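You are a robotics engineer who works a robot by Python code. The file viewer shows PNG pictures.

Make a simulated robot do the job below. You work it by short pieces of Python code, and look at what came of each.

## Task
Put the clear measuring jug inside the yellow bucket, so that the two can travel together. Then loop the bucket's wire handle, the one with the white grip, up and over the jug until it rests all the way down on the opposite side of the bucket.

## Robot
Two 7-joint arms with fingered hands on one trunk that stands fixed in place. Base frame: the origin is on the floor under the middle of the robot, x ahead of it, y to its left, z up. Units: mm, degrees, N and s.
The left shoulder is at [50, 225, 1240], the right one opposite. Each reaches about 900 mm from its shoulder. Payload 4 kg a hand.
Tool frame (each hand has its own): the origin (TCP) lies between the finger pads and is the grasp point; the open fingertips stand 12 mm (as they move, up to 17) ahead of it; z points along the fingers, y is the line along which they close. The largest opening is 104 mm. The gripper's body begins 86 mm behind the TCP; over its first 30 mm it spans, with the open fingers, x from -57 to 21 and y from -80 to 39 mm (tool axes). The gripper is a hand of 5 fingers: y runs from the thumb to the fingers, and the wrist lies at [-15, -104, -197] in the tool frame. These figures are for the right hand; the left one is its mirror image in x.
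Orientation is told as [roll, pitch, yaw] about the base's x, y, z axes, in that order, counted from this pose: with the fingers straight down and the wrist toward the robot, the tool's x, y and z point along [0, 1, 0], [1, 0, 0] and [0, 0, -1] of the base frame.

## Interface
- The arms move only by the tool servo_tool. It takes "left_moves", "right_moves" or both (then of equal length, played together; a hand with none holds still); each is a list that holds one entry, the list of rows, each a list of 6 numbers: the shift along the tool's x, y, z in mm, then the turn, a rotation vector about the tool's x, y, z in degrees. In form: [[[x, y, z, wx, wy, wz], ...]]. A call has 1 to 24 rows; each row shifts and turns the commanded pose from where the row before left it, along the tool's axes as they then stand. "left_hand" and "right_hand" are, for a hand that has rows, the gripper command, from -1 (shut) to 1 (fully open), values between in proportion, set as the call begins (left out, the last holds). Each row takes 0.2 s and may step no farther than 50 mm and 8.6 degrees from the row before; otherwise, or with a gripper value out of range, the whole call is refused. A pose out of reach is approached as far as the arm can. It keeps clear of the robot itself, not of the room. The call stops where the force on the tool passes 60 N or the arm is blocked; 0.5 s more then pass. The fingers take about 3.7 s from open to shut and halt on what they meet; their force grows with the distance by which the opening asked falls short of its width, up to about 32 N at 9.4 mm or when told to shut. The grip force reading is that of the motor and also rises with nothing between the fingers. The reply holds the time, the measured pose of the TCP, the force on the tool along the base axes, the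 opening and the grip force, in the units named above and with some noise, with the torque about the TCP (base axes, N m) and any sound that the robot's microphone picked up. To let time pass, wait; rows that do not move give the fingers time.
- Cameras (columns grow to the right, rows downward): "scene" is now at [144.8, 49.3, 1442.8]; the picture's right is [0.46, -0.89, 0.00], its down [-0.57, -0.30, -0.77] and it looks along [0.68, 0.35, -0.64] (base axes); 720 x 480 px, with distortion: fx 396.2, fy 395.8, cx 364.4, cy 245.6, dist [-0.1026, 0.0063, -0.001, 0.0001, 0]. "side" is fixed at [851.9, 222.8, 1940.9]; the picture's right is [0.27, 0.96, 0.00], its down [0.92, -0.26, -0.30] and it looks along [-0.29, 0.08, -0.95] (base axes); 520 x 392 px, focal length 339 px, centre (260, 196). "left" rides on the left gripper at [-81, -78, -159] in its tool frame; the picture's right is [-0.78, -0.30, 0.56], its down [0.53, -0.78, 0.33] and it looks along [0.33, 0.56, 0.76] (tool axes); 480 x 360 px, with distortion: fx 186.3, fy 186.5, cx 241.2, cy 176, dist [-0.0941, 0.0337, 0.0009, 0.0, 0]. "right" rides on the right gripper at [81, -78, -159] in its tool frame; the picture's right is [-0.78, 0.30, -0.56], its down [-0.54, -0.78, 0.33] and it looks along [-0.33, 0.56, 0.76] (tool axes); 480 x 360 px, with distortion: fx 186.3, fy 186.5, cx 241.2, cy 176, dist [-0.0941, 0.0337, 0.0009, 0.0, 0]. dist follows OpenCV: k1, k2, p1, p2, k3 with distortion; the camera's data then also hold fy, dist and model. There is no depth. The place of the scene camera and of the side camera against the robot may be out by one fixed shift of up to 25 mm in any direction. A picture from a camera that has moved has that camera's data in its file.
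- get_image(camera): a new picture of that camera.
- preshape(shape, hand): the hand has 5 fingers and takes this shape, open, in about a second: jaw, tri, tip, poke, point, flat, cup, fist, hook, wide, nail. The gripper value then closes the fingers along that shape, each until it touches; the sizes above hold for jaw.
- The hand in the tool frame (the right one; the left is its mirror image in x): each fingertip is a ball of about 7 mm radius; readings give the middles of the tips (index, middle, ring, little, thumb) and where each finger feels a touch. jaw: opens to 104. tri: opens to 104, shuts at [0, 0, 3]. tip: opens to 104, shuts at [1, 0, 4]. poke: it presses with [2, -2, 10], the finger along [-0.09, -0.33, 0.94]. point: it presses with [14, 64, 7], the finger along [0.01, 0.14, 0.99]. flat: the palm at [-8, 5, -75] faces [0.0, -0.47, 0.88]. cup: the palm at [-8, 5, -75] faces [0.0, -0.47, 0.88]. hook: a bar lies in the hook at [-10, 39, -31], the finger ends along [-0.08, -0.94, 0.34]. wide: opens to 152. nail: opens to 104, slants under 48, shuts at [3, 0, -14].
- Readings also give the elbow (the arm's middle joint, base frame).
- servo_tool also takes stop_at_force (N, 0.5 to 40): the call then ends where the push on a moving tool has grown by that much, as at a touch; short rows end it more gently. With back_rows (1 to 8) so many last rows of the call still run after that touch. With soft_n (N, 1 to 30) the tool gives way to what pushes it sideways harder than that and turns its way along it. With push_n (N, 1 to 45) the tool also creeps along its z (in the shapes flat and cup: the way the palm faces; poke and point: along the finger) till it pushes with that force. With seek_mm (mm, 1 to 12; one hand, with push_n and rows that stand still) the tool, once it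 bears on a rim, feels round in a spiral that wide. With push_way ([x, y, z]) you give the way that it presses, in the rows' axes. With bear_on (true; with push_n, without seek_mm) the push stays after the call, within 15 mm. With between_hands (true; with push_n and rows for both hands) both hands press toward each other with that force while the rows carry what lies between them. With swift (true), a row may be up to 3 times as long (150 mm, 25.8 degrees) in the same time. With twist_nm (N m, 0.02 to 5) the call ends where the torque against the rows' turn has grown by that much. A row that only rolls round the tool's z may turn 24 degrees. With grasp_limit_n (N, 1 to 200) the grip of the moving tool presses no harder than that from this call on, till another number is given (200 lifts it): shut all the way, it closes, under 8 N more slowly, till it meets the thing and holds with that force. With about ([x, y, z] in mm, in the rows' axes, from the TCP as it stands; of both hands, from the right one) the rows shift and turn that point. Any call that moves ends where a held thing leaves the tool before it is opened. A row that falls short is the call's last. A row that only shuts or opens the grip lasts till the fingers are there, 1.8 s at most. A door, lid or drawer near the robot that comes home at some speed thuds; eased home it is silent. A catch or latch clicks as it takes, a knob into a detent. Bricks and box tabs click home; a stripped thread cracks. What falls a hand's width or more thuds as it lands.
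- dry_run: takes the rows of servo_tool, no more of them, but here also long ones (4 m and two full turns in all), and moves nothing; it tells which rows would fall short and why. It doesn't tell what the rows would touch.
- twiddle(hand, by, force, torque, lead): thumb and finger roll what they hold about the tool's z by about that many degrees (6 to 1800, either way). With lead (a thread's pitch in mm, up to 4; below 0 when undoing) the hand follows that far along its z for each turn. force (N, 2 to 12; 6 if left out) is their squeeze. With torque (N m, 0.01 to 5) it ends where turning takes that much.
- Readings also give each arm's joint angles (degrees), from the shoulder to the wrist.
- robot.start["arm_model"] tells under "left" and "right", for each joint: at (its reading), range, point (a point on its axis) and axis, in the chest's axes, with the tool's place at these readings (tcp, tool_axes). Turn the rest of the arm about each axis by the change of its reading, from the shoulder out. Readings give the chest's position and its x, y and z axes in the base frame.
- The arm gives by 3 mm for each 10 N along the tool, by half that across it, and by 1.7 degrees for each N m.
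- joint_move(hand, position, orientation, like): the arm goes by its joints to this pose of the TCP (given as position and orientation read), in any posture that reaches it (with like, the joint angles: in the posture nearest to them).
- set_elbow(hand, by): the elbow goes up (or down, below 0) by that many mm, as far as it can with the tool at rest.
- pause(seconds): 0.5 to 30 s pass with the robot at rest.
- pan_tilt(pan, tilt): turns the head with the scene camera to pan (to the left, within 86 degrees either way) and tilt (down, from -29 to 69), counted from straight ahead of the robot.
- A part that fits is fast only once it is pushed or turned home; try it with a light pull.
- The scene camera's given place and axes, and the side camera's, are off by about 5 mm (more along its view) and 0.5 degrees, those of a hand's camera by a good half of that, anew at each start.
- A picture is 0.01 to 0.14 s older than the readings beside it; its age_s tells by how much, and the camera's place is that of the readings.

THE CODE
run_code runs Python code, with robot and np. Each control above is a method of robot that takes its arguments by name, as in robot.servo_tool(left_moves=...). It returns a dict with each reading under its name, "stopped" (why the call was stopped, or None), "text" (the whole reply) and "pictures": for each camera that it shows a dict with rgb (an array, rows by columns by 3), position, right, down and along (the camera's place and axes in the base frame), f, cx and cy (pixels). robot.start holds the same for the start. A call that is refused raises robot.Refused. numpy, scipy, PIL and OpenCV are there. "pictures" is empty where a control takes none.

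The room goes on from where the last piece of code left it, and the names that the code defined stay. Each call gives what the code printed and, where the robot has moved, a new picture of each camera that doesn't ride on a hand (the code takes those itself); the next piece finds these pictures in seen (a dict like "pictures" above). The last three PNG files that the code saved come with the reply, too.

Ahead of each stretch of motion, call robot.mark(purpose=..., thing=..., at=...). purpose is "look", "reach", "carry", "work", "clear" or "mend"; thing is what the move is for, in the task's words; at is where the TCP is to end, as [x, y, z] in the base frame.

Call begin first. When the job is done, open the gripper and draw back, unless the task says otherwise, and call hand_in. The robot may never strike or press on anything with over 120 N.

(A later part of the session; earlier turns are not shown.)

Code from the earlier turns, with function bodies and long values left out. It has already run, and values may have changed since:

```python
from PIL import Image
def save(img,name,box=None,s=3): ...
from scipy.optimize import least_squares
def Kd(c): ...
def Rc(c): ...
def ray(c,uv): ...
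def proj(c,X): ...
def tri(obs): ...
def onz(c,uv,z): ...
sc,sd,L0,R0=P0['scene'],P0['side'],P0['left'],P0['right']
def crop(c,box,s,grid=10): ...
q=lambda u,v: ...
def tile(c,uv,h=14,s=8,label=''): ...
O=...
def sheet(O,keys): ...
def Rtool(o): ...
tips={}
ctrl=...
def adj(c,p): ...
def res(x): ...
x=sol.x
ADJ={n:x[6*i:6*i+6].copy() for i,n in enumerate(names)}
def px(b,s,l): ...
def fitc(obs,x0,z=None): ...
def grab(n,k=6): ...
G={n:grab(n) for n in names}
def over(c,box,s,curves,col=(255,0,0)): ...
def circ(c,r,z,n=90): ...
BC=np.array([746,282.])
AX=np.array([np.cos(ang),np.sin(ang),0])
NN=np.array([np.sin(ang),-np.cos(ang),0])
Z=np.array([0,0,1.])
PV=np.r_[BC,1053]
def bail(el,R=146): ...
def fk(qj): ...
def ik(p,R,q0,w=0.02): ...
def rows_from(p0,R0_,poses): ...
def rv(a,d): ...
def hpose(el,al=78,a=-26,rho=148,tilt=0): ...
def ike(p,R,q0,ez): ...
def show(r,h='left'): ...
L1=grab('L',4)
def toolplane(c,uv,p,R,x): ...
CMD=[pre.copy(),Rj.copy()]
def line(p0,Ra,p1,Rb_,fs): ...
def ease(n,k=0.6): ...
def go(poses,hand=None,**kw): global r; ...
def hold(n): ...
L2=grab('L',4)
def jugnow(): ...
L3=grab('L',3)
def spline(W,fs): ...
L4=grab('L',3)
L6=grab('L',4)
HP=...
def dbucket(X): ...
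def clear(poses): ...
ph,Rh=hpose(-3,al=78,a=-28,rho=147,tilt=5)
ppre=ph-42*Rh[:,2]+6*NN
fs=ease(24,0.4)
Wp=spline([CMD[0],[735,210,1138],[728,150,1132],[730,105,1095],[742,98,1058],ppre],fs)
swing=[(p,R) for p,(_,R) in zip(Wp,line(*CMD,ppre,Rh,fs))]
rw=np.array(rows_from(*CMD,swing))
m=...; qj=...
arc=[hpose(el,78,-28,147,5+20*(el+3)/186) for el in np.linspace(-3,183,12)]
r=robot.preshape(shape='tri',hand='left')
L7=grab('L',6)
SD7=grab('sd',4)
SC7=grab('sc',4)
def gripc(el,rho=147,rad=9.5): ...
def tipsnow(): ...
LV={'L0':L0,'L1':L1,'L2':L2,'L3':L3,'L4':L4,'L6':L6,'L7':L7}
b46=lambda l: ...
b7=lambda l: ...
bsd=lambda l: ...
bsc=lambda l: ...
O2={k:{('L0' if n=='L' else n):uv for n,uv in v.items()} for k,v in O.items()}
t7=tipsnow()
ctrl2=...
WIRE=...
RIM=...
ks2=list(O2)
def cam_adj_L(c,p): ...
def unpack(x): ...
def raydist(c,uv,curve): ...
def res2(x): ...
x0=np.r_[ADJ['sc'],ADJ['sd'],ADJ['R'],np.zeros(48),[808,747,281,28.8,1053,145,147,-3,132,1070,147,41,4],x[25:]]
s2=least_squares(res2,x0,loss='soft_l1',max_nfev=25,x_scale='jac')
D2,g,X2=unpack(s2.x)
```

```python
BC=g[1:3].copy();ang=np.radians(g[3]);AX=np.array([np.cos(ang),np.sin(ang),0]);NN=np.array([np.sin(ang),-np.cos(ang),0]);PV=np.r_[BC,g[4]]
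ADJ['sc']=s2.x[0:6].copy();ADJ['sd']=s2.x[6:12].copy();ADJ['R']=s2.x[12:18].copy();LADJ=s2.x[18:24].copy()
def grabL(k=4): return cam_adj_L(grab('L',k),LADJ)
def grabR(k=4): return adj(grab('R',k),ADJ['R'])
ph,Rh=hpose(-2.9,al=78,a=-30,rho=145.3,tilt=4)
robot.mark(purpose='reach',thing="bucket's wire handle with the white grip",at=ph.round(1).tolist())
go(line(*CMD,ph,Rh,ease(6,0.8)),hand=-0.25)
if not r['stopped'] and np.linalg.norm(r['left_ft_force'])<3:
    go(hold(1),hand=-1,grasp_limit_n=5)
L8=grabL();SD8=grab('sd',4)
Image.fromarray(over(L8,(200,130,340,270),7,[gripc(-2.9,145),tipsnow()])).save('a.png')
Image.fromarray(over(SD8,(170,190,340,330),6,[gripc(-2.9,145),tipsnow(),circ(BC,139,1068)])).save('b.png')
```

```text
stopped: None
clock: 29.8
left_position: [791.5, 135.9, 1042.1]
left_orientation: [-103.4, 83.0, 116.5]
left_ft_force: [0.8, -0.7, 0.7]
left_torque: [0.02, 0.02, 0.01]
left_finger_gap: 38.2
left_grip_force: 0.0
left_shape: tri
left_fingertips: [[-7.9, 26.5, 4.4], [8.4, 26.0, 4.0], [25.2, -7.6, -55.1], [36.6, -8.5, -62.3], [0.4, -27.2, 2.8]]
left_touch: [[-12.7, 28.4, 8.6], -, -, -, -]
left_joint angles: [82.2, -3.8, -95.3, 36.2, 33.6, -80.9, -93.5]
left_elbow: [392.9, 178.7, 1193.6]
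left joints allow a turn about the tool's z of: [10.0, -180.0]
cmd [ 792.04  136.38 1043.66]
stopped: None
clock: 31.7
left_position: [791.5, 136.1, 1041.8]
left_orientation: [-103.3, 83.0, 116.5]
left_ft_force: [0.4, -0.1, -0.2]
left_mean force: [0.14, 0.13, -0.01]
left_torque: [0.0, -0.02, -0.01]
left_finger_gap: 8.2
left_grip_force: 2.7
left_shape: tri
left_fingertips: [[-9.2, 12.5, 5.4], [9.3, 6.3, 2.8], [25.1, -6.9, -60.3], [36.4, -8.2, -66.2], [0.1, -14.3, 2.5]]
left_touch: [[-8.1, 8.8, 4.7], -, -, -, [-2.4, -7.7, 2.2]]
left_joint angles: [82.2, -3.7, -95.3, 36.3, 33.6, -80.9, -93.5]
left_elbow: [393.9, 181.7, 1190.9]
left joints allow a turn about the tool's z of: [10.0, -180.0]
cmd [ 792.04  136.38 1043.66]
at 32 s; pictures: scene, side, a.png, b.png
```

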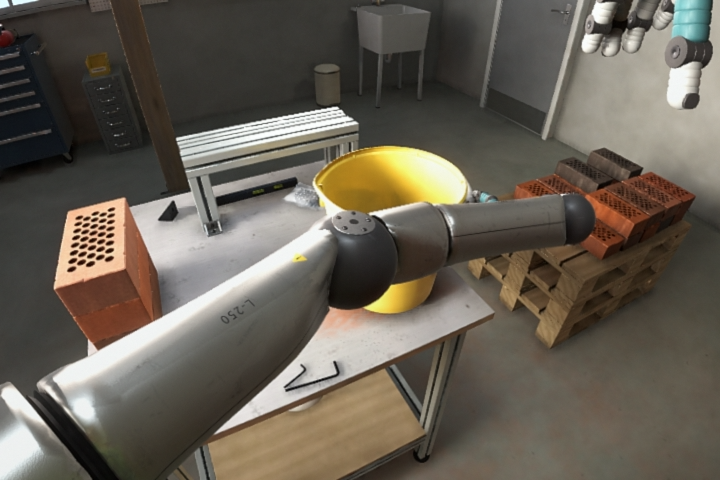

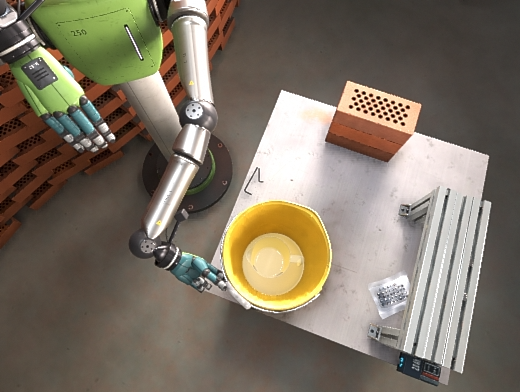

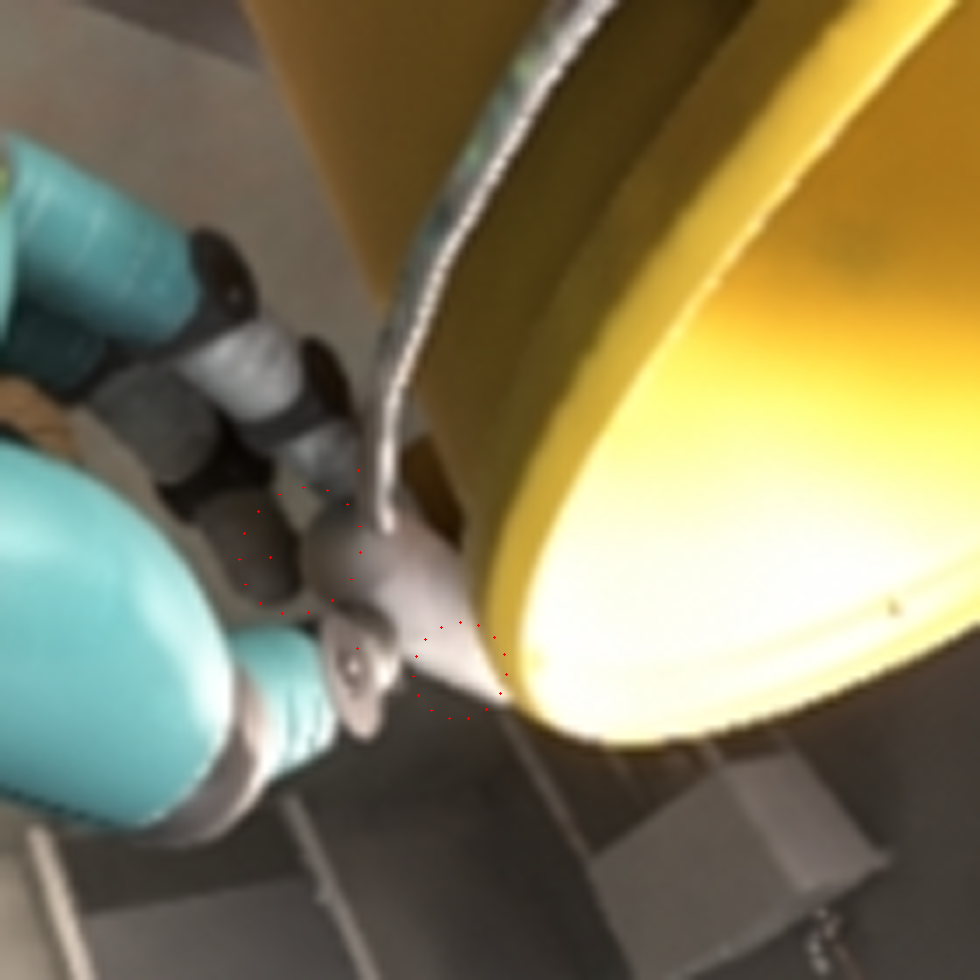

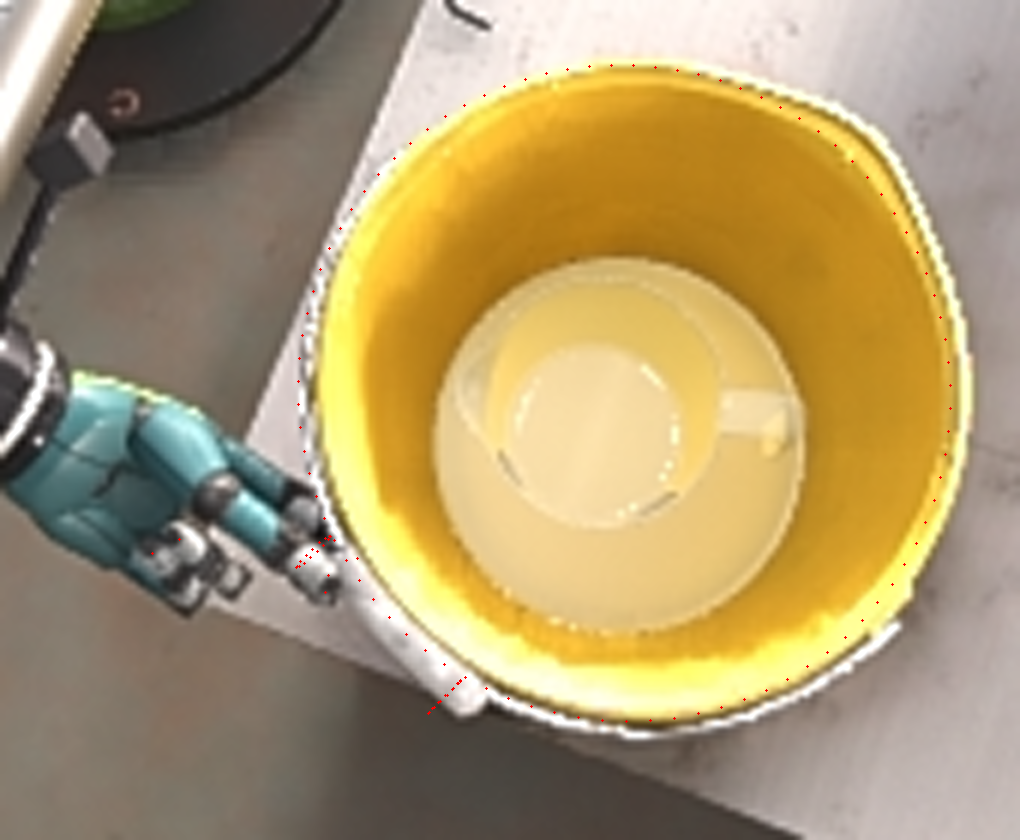

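```python
def yel(img):
    f=img.astype(float);return np.clip(((f[...,0]+f[...,1])/2-f[...,2])/80,0,1)
from scipy.ndimage import map_coordinates,gaussian_filter
def samp(c,im,X):
    p=proj(c,X);return map_coordinates(im,[p[:,1],p[:,0]],order=1,mode='nearest')
BC0=BC.copy();ANG0=g[3]
SDref=dict(adj(sd,ADJ['sd']),rgb=G['sd']['rgb'])
def track(SD,skip=(),x0=(0,0,0)):
    th=np.array([t for t in np.arange(0,360,1.) if not any((t-a)%360<(b-a)%360 for a,b in skip)]);rr=np.arange(120,142,1.5)
    T,Rr=np.meshgrid(np.radians(th),rr);T=T.ravel();Rr=Rr.ravel()
    def P(d): return np.c_[BC0[0]+d[0]+Rr*np.cos(T+np.radians(d[2])),BC0[1]+d[1]+Rr*np.sin(T+np.radians(d[2])),np.full(len(T),1066)]
    a=samp(SDref,gaussian_filter(yel(SDref['rgb']),1.),P((0,0,0)));im=gaussian_filter(yel(SD['rgb']),1.)
    s=least_squares(lambda d:samp(SD,im,P(d))-a,np.array(x0,float)+.01,loss='soft_l1',f_scale=.1);return s.x,s.cost
d8,c_=track(SD8,[(260,300)],(0,8,0));print(d8,c_)
pv8=onz(L8,(0,0),1051)
p8=np.array(r['left_position']);R8=Rtool(r['left_orientation'])
B8=BC0+d8[:2]
for nm,v in [('touch wall',[-12.7,28.4,8.6]),('idx',[-9.2,12.5,5.4]),('thumb',[.1,-14.3,2.5]),('mid',[9.3,6.3,2.8]),('idx touch',[-8.1,8.8,4.7]),('th touch',[-2.4,-7.7,2.2])]:
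    X=p8+R8@np.array(v);dd=np.r_[X[:2]-B8,0];print(nm,'rad',np.linalg.norm(dd).round(1),'rho',(dd@NN).round(1),'a',(dd@AX).round(1),'z',X[2].round(1))
print('far piv',onz(SD8,px((170,190),6,[(897,628)])[0],1051))
print('grip ends',onz(L8,px((200,130),7,[(358,552)])[0],1044),onz(SD8,px((170,190),6,[(477,703)])[0],1044))
save(L8['rgb'],'a.png',None,3)
R8c=grabR();save(R8c['rgb'],'b.png',(125,60,255,190),8)
```

```text
[1.6  7.84 0.91] 3.026624888643807
touch wall rad 137.0 rho 133.7 a -29.8 z 1015.4
idx rad 143.4 rho 139.7 a -32.2 z 1030.6
thumb rad 156.2 rho 152.6 a -33.3 z 1056.1
mid rad 162.0 rho 159.0 a -31.1 z 1034.5
idx touch rad 145.1 rho 141.4 a -32.7 z 1034.2
th touch rad 153.3 rho 149.4 a -34.1 z 1049.8
far piv [ 880.01  360.43 1051.  ]
grip ends [ 789.02  141.47 1044.  ] [ 860.76  182.66 1044.  ]
at 32 s; pictures: a.png, b.png
```

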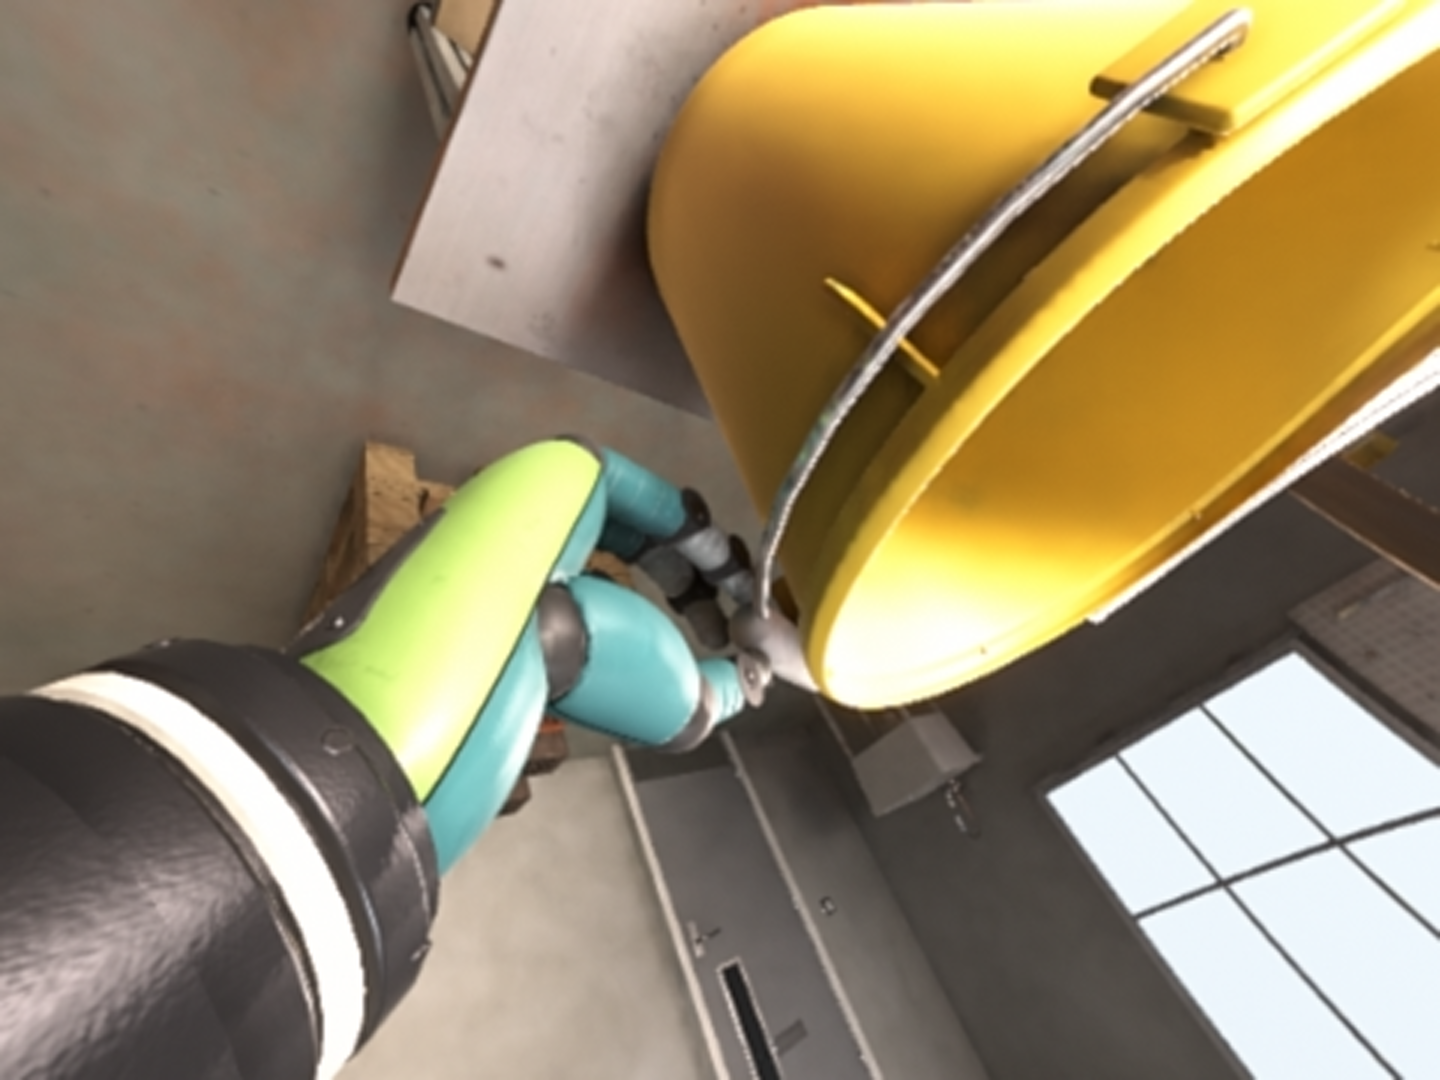

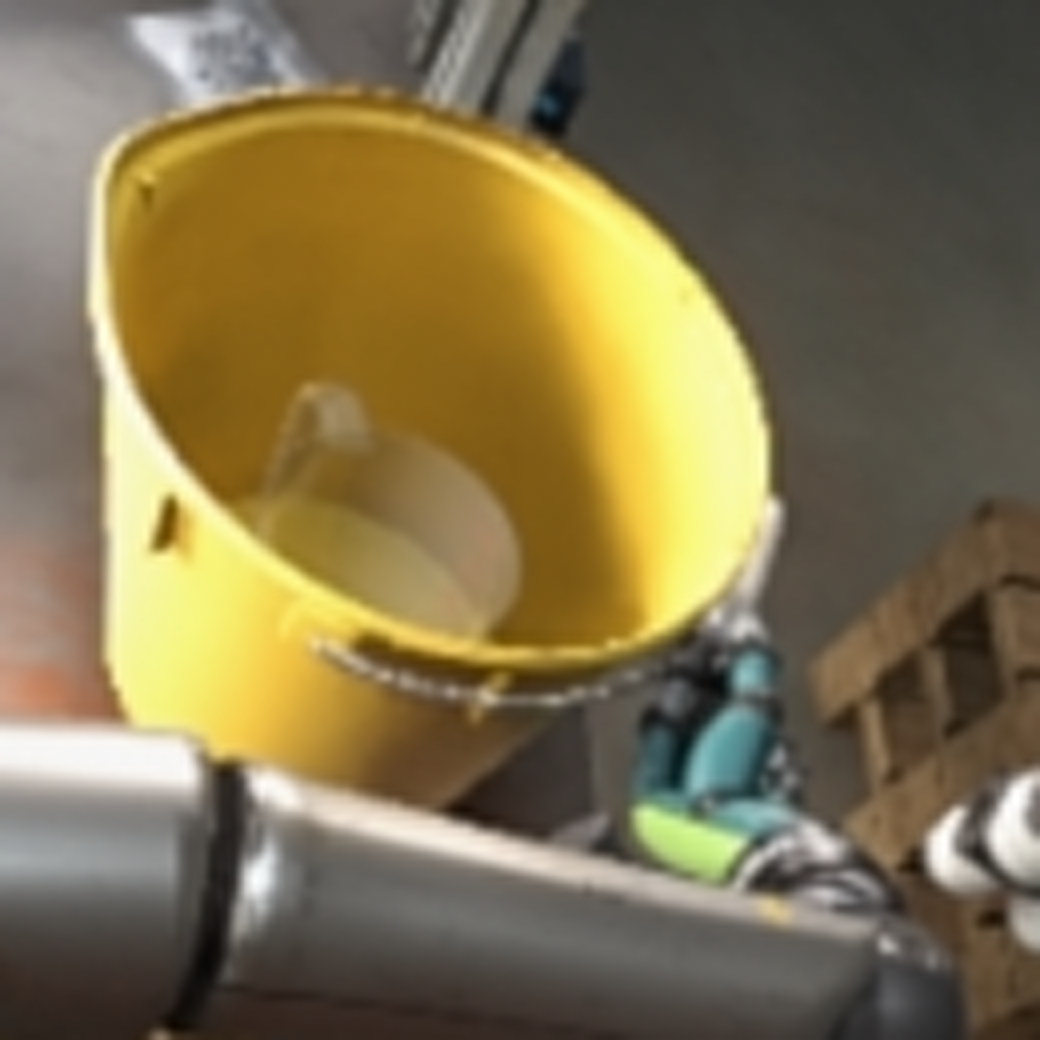

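```python
pn=onz(L8,b7([(1243,19)])[0],1051);pf=onz(SD8,px((170,190),6,[(897,628)])[0],1051);print(pn,(pn+pf)/2,np.degrees(np.arctan2(*(pf-pn)[1::-1])))
def sethinge(c,a):
    global BC,AX,NN,PV
    BC=np.array(c[:2],float);a=np.radians(a);AX=np.array([np.cos(a),np.sin(a),0]);NN=np.array([np.sin(a),-np.cos(a),0]);PV=np.r_[BC,1051.]
sethinge(B8,30.0)
def hc(X):
    d=np.array(X)-PV;return np.array([np.degrees(np.arctan2(d[2],d@NN)),np.hypot(d[2],d@NN),d@AX])
print('cmd el,rho,a',hc(CMD[0]))
pm,Rm=hpose(-2.6,78,-32,153.5,1)
robot.mark(purpose='mend',thing="bucket's wire handle with the white grip",at=pm.round(1).tolist())
go(hold(3)+line(*CMD,pm,Rm,[.35,.75,1]),hand=-0.5)
lift=[hpose(-2.6+f*26.6,78,-32,153.5+1.5*min(1,f*3),1-f) for f in ease(8,0.6)]
robot.mark(purpose='work',thing="bucket's wire handle with the white grip",at=lift[-1][0].round(1).tolist())
go(lift)
def look(el):
    global Lc,SDc,Rcc,SCc
    Lc=grabL();SDc=grab('sd',4);Rcc=grabR();SCc=grab('sc',3)
    cu=[gripc(el,144.5,8.5),bail(el,145.5)]
    Image.fromarray(over(Lc,(200,130,340,270),6,cu+[tipsnow()])).save('a.png')
    Image.fromarray(over(SDc,(190,170,350,330),6,cu+[circ(BC,139,1068)])).save('b.png')
    Image.fromarray(over(Rcc,(95,40,255,190),6,cu)).save('c.png')
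look(22)
```

```text
[ 626.31  214.27 1051.  ] [ 753.16  287.35 1051.  ] 29.946442630707057
cmd el,rho,a [ -2.8  150.19 -40.18]
stopped: None
clock: 34.4
left_position: [798.8, 137.4, 1044.1]
left_orientation: [-103.6, 86.5, 118.2]
left_ft_force: [0.9, -0.1, -0.4]
left_torque: [-0.02, 0.0, 0.0]
left_finger_gap: 26.6
left_grip_force: 0.1
left_shape: tri
left_fingertips: [[-7.9, 19.4, 4.1], [8.8, 20.1, 3.7], [24.4, -7.8, -54.9], [35.7, -7.5, -61.7], [0.6, -20.8, 3.3]]
left_joint angles: [82.3, -5.8, -93.8, 30.8, 34.0, -78.2, -92.6]
left_elbow: [397.4, 169.9, 1192.0]
left joints allow a turn about the tool's z of: [0.0, -170.0]
cmd [ 800.79  137.58 1044.04]
stopped: None
clock: 36.4
left_position: [794.9, 146.7, 1114.7]
left_orientation: [77.7, 65.8, -60.4]
left_ft_force: [-0.2, 1.3, -0.4]
left_torque: [0.0, -0.01, -0.01]
left_finger_gap: 25.5
left_grip_force: 0.0
left_shape: tri
left_fingertips: [[-7.9, 19.4, 4.1], [8.8, 20.1, 3.7], [24.4, -7.8, -54.9], [35.7, -7.5, -61.7], [0.6, -20.8, 3.3]]
left_touch: [[-9.9, 14.9, 4.5], -, -, -, -]
left_joint angles: [86.8, 11.5, -84.8, 59.2, 35.3, -76.1, -73.6]
left_elbow: [397.0, 274.6, 1223.7]
left joints allow a turn about the tool's z of: [40.0, -170.0]
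cmd [ 794.92  147.75 1114.04]
at 36 s; pictures: scene, side, a.png, b.png, c.png
```

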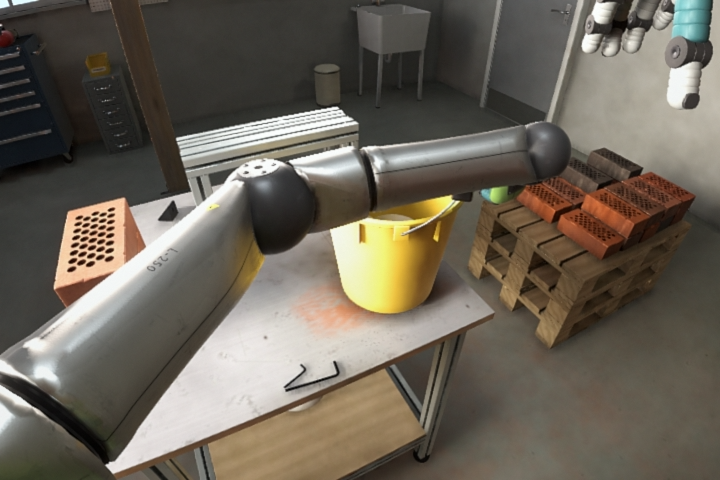

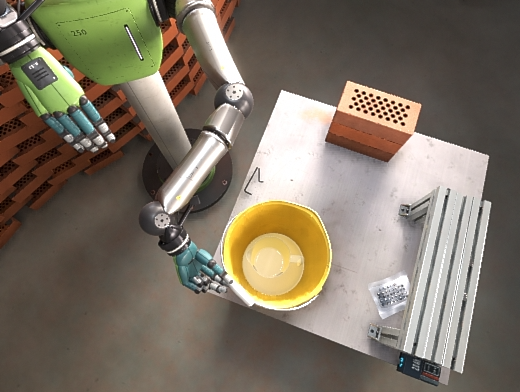

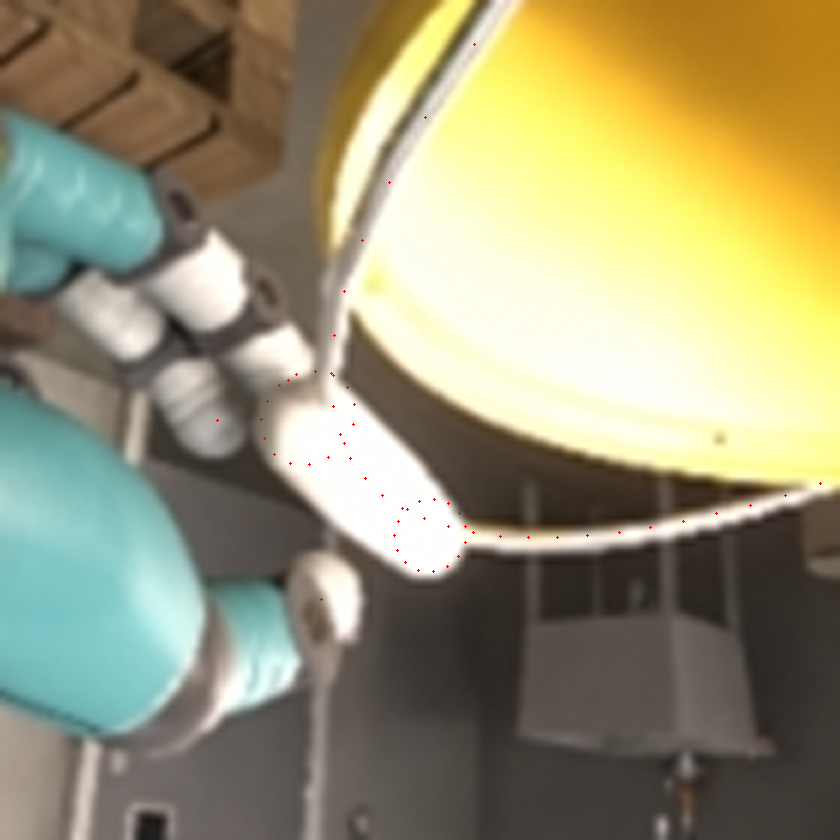

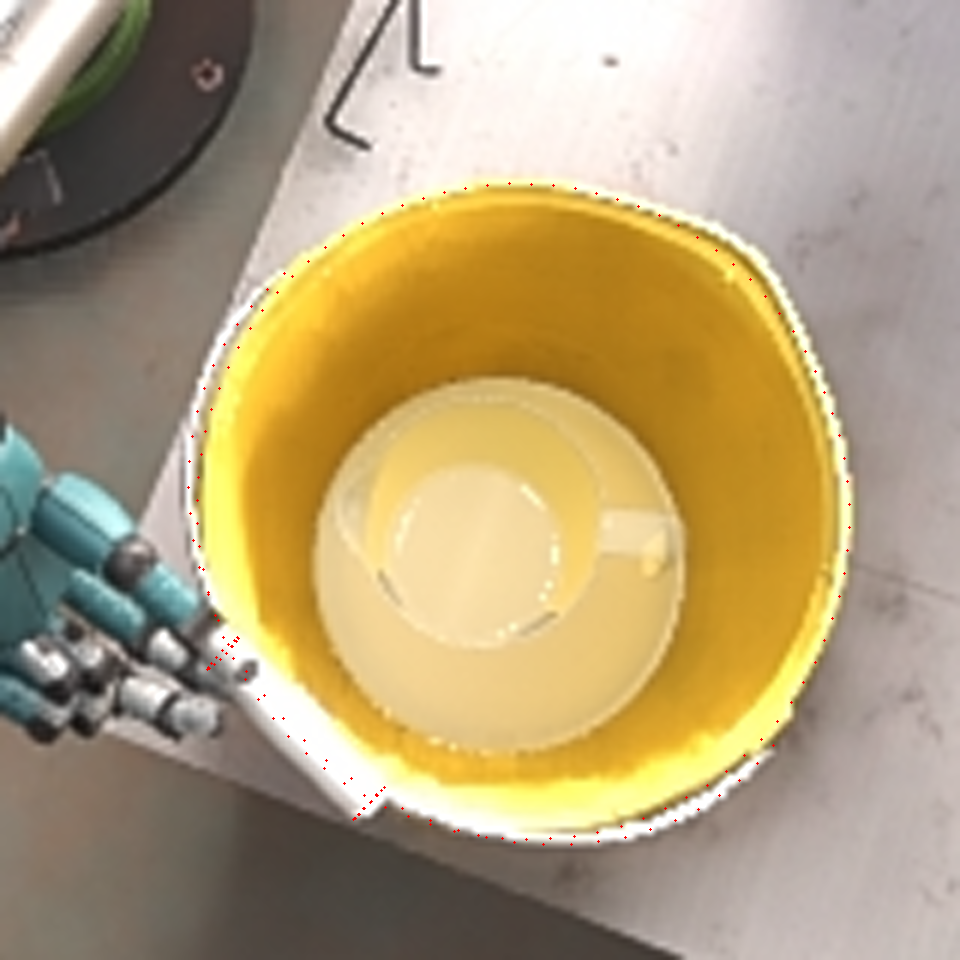

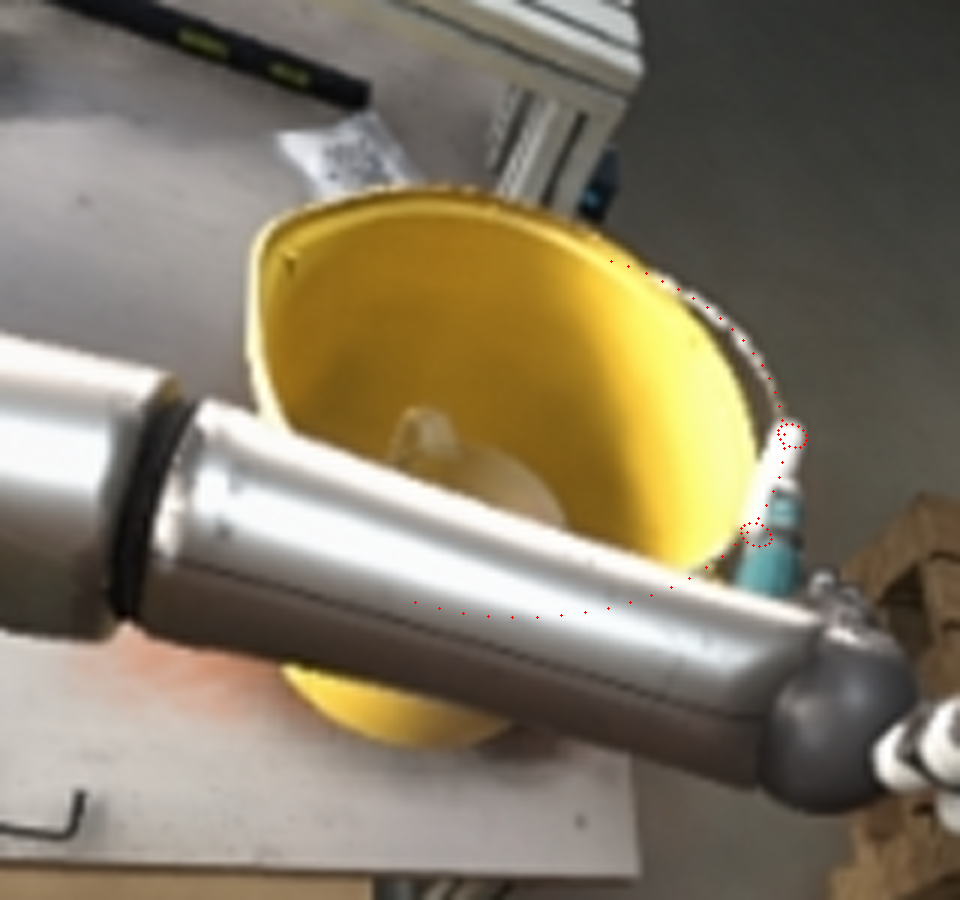

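```python
print(track(SDc,[(240,360)],d8))
seat=[hpose(24+26*f,78,-32+8*f,155-10.3*f,0) for f in ease(7,0.5)]
robot.mark(purpose='work',thing="bucket's wire handle with the white grip",at=seat[-1][0].round(1).tolist())
go(seat)
look(47.5)
print(track(SDc,[(200,380)],d8))
```

```text
(array([0.93, 7.99, 1.48]), np.float64(1.1009978973275116))
stopped: None
clock: 38.3
left_position: [775.9, 192.3, 1161.8]
left_orientation: [78.5, 40.0, -60.0]
left_ft_force: [0.4, -0.3, -0.6]
left_torque: [0.0, -0.02, 0.01]
left_finger_gap: 26.0
left_grip_force: 0.1
left_shape: tri
left_fingertips: [[-7.9, 19.4, 4.1], [8.8, 20.1, 3.7], [24.4, -7.8, -54.9], [35.7, -7.5, -61.7], [0.6, -20.8, 3.3]]
left_joint angles: [84.0, 28.2, -75.2, 79.8, 32.3, -67.7, -57.8]
left_elbow: [366.9, 372.7, 1212.1]
left joints allow a turn about the tool's z of: [130.0, -220.0]
cmd [ 777.55  193.83 1161.85]
(array([0.99, 7.92, 1.46]), np.float64(1.0988242897503817))
at 38 s; pictures: scene, side, a.png, b.png, c.png
```

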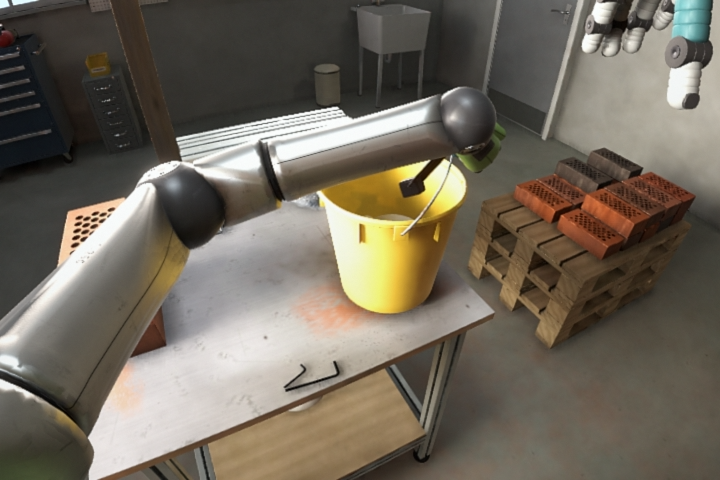

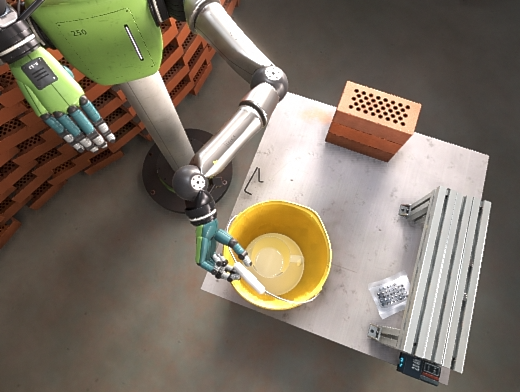

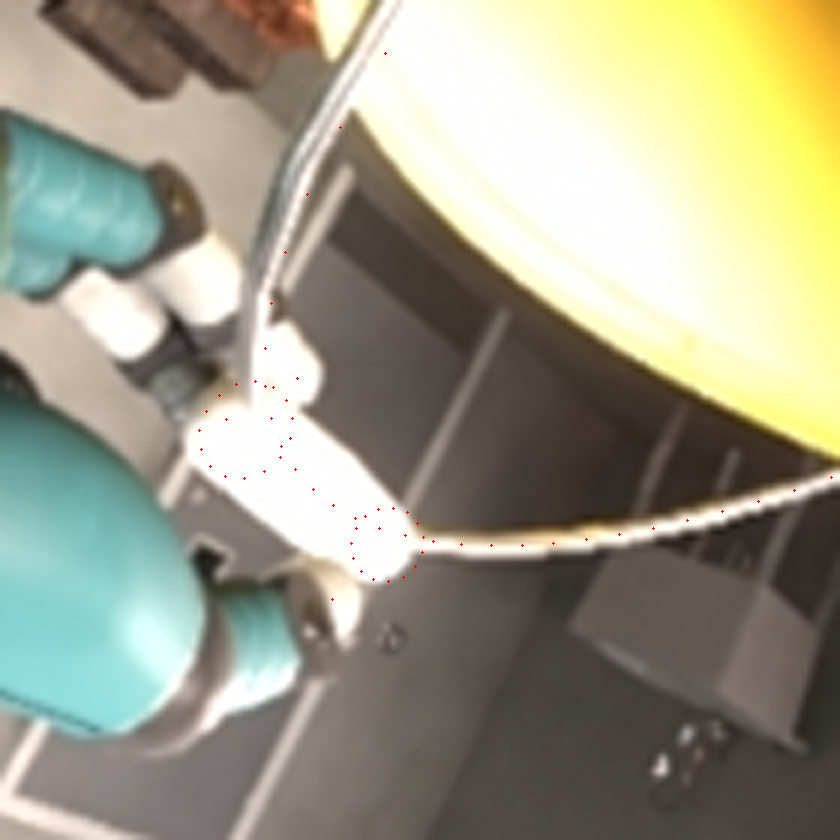

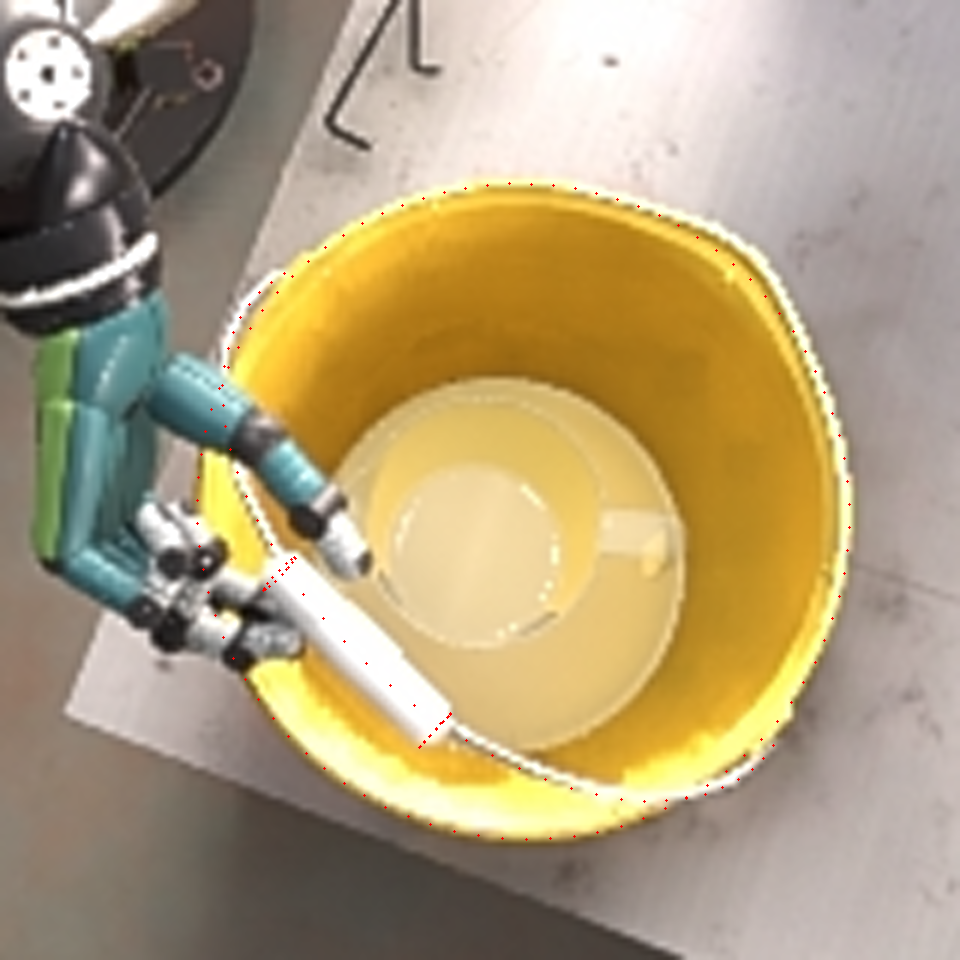

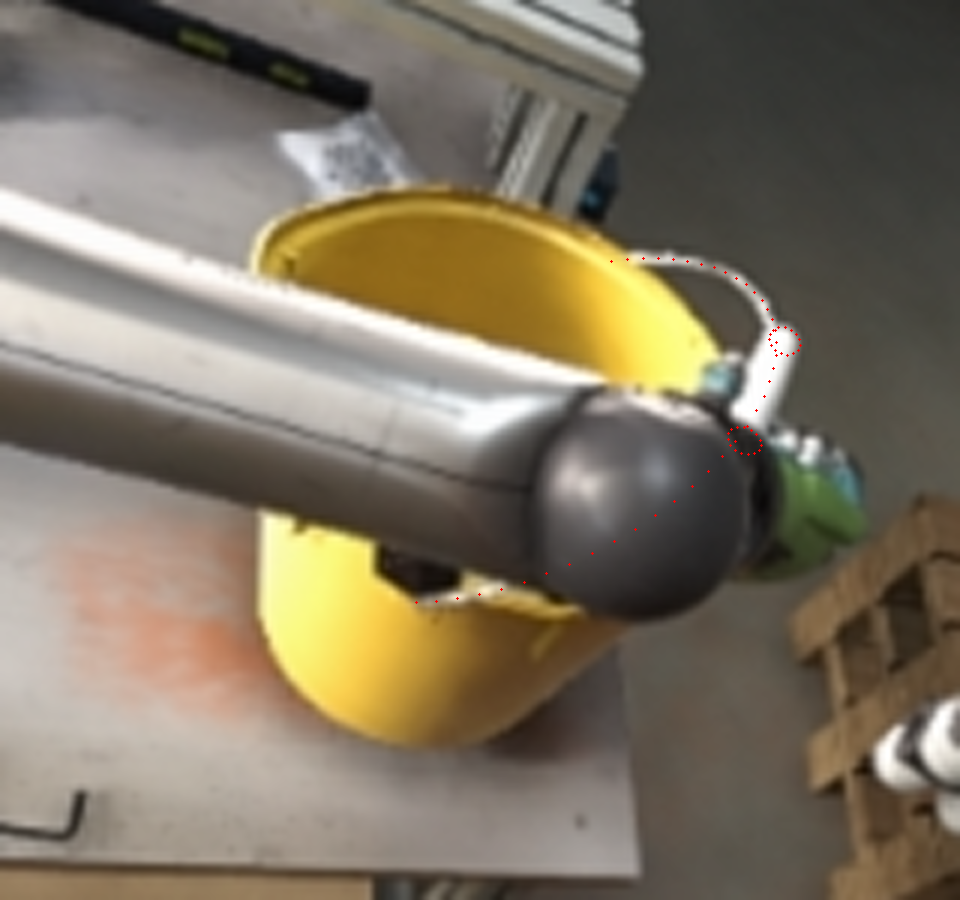

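```python
sethinge(BC0+[1.2,8.0],29.8)
arc=[hpose(50+106*f,78,-24,145.5,15*f*f) for f in ease(22,0.55)]
fin=[hpose(170,78,-26,147,20),hpose(182,78,-26,150,20)]
dr=robot.dry_run(left_moves=[rows_from(*CMD,arc+fin)])['text'];print(dr)
if 'every row' in dr:
    robot.mark(purpose='work',thing="bucket's wire handle with the white grip",at=arc[-1][0].round(1).tolist())
    go(arc,hand=-0.65)
    look(156)
    print(track(SDc,[(85,220)],d8))
```

```text
every row is in reach
left fingertips at the last pose, as now bent (base frame): [[664.0, 391.0, 1061.0], [659.0, 408.0, 1066.0], [595.0, 410.0, 1049.0], [584.0, 419.0, 1052.0], [654.0, 411.0, 1025.0]]
stopped: None
clock: 43.0
left_position: [665.2, 389.0, 1108.7]
left_orientation: [78.0, -50.9, -60.5]
left_ft_force: [0.1, 1.0, -0.3]
left_torque: [0.04, -0.01, 0.0]
left_finger_gap: 15.4
left_grip_force: 0.8
left_shape: tri
left_fingertips: [[-8.6, 13.9, 4.0], [9.1, 15.1, 3.1], [24.3, -7.5, -56.2], [35.8, -8.0, -63.0], [-0.4, -16.3, 2.9]]
left_touch: [-, -, -, -, [0.3, -9.1, 2.7]]
left_joint angles: [12.6, 31.4, 1.0, 100.8, -24.2, -1.8, 15.2]
left_elbow: [138.9, 408.7, 953.9]
left joints allow a turn about the tool's z of: [50.0, -40.0]
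cmd [ 664.55  389.96 1110.18]
(array([3.76, 6.8 , 2.13]), np.float64(11.886557147101543))
at 43 s; pictures: scene, side, a.png, b.png, c.png
```

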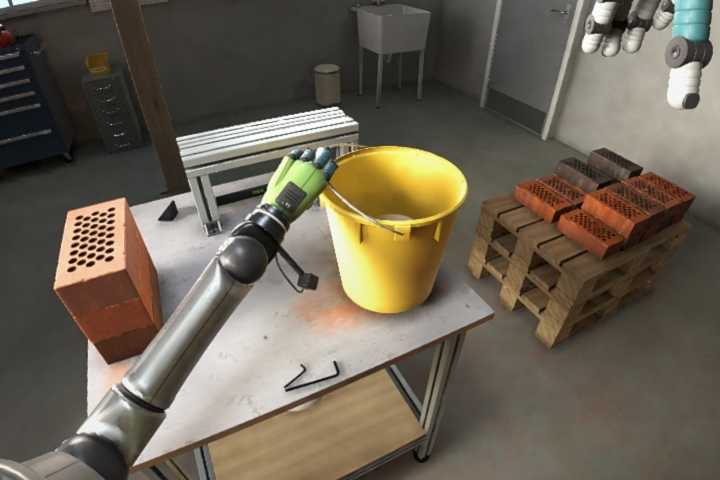

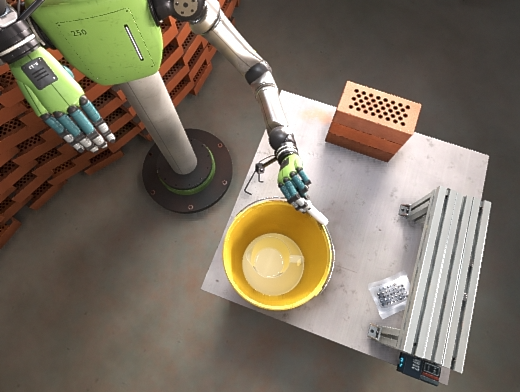

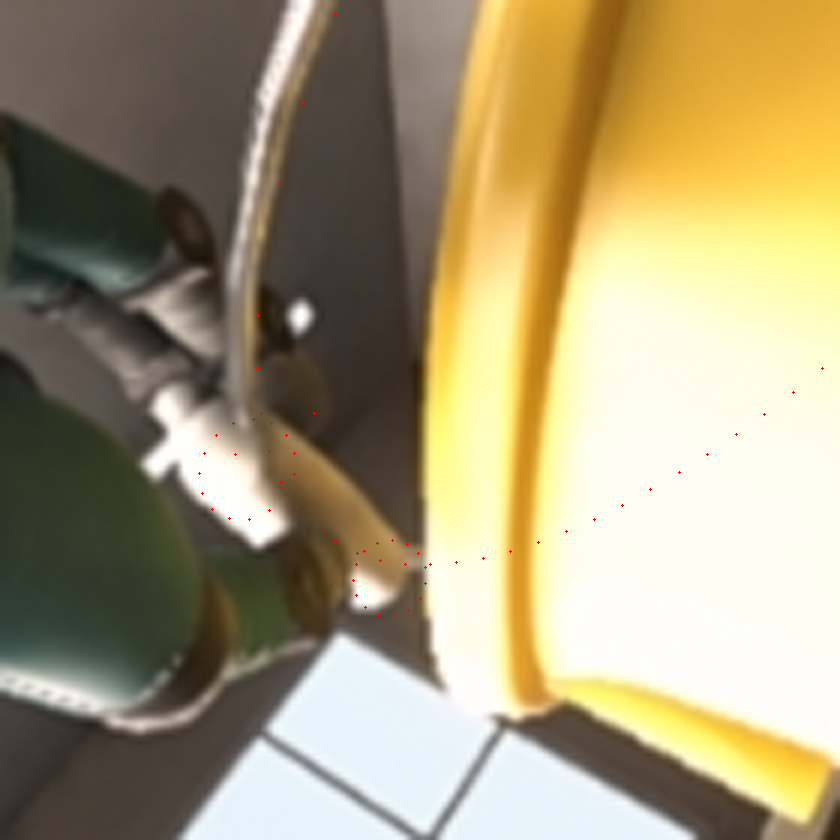

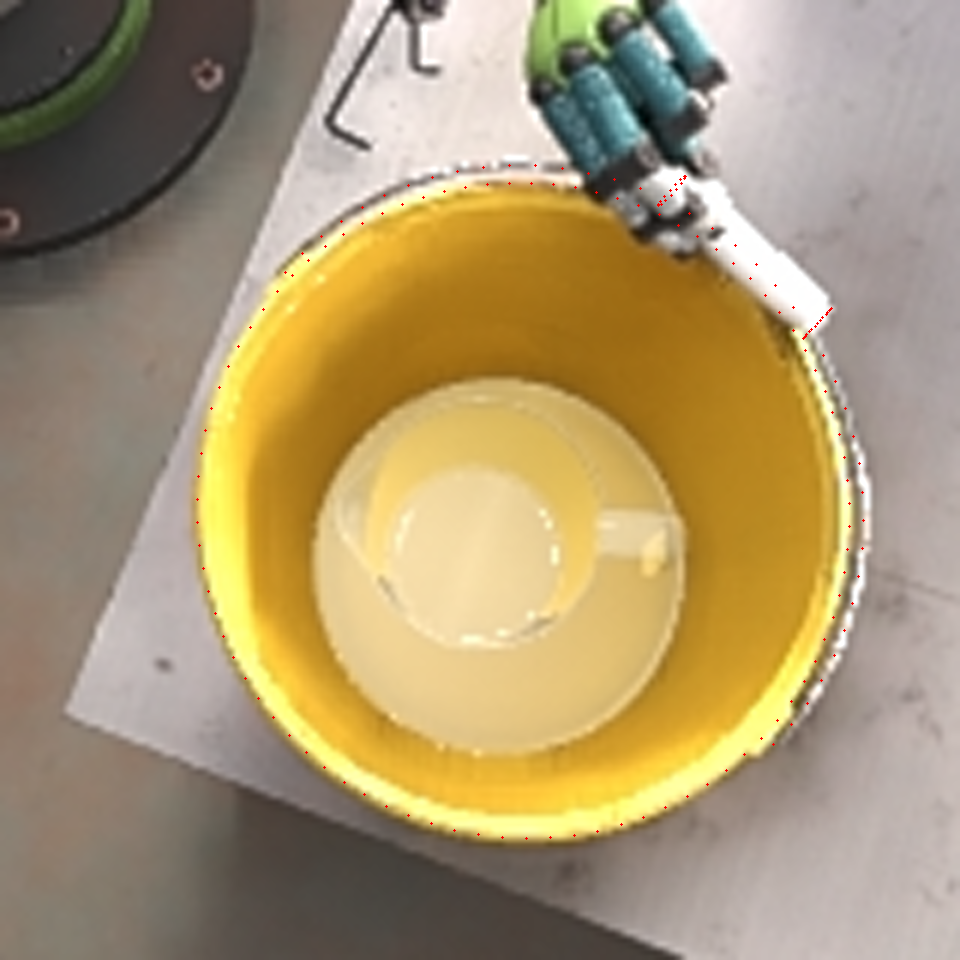

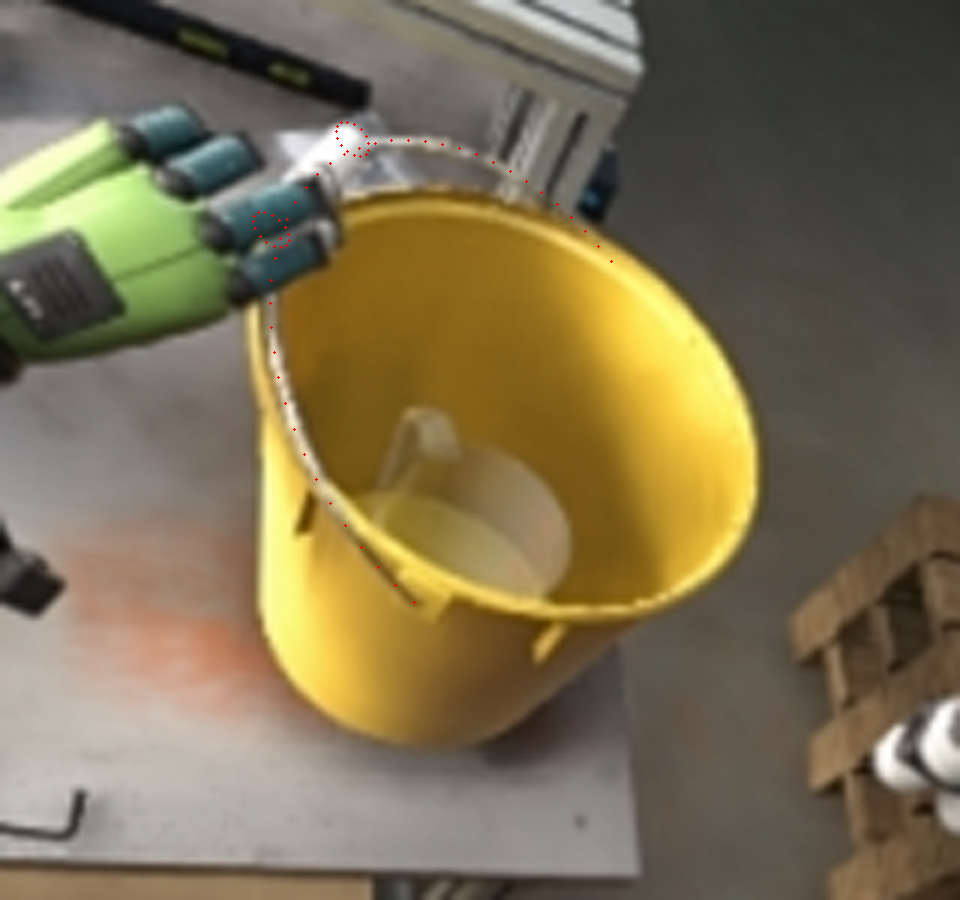

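```python
print(track(SDc,[(20,225)],d8));print('thumb',hc(tipsnow()[4]))
t0=hc(CMD[0]+CMD[1]@np.array([0,-16.3,3]));print(t0)
low=[];n=14
for i,f in enumerate(ease(n,0.35)):
    gap=min(70,18+28*0.2*(i+1))
    pt,_=hpose(t0[0]+(193.5-t0[0])*f,78,t0[2]+(-29-t0[2])*min(1,f/0.3),t0[1]+(150.5-t0[1])*min(1,f/.3))
    R_=hpose(141+35*f,78)[1]
    low.append((pt-R_@np.array([0,-7.3-gap/2,3]),R_))
    ix=low[-1][0]+R_@np.array([-8.5,7+gap/2,4])-PV;print(i,(-ix@NN).round(),(ix[2]+1051).round(),end=' | ')
dr=robot.dry_run(left_moves=[rows_from(*CMD,low)])['text'];print(dr)
if 'every row' in dr:
    robot.mark(purpose='work',thing="bucket's wire handle with the white grip",at=low[-1][0].round(1).tolist())
    go(low,hand=70/52-1)
    look(182.9)
    print(track(SDc,[(20,225)],d8))
```

```text
(array([ 3.51,  6.35, -1.33]), np.float64(10.823336044380973))
thumb [162.54 148.08 -21.1 ]
[162.09 149.96 -21.07]
0 114.0 1118.0 | 1 113.0 1120.0 | 2 112.0 1121.0 | 3 112.0 1121.0 | 4 113.0 1121.0 | 5 114.0 1121.0 | 6 116.0 1120.0 | 7 118.0 1120.0 | 8 121.0 1119.0 | 9 124.0 1115.0 | 10 126.0 1111.0 | 11 129.0 1106.0 | 12 130.0 1103.0 | 13 132.0 1099.0 | every row is in reach
left fingertips at the last pose, as now bent (base frame): [[659.0, 387.0, 1070.0], [653.0, 404.0, 1073.0], [591.0, 403.0, 1052.0], [581.0, 411.0, 1052.0], [654.0, 397.0, 1041.0]]
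stopped: None
clock: 46.3
left_position: [653.2, 396.1, 1055.3]
left_orientation: [78.5, -86.1, -60.7]
left_ft_force: [1.0, -1.0, -0.6]
left_torque: [-0.02, -0.01, 0.0]
left_finger_gap: 68.1
left_grip_force: 0.0
left_shape: tri
left_fingertips: [[-8.7, 42.0, 2.9], [9.0, 41.7, 4.7], [24.3, -7.5, -56.2], [37.3, -8.1, -61.8], [0.6, -43.0, 3.7]]
left_joint angles: [14.4, -0.4, 22.4, 89.0, -21.2, 25.0, 13.9]
left_elbow: [155.2, 227.6, 904.6]
left joints allow a turn about the tool's z of: [90.0, -20.0]
cmd [ 652.15  395.64 1058.11]
(array([7.86, 2.32, 7.59]), np.float64(6.991963088636022))
at 46 s; pictures: scene, side, a.png, b.png, c.png
```

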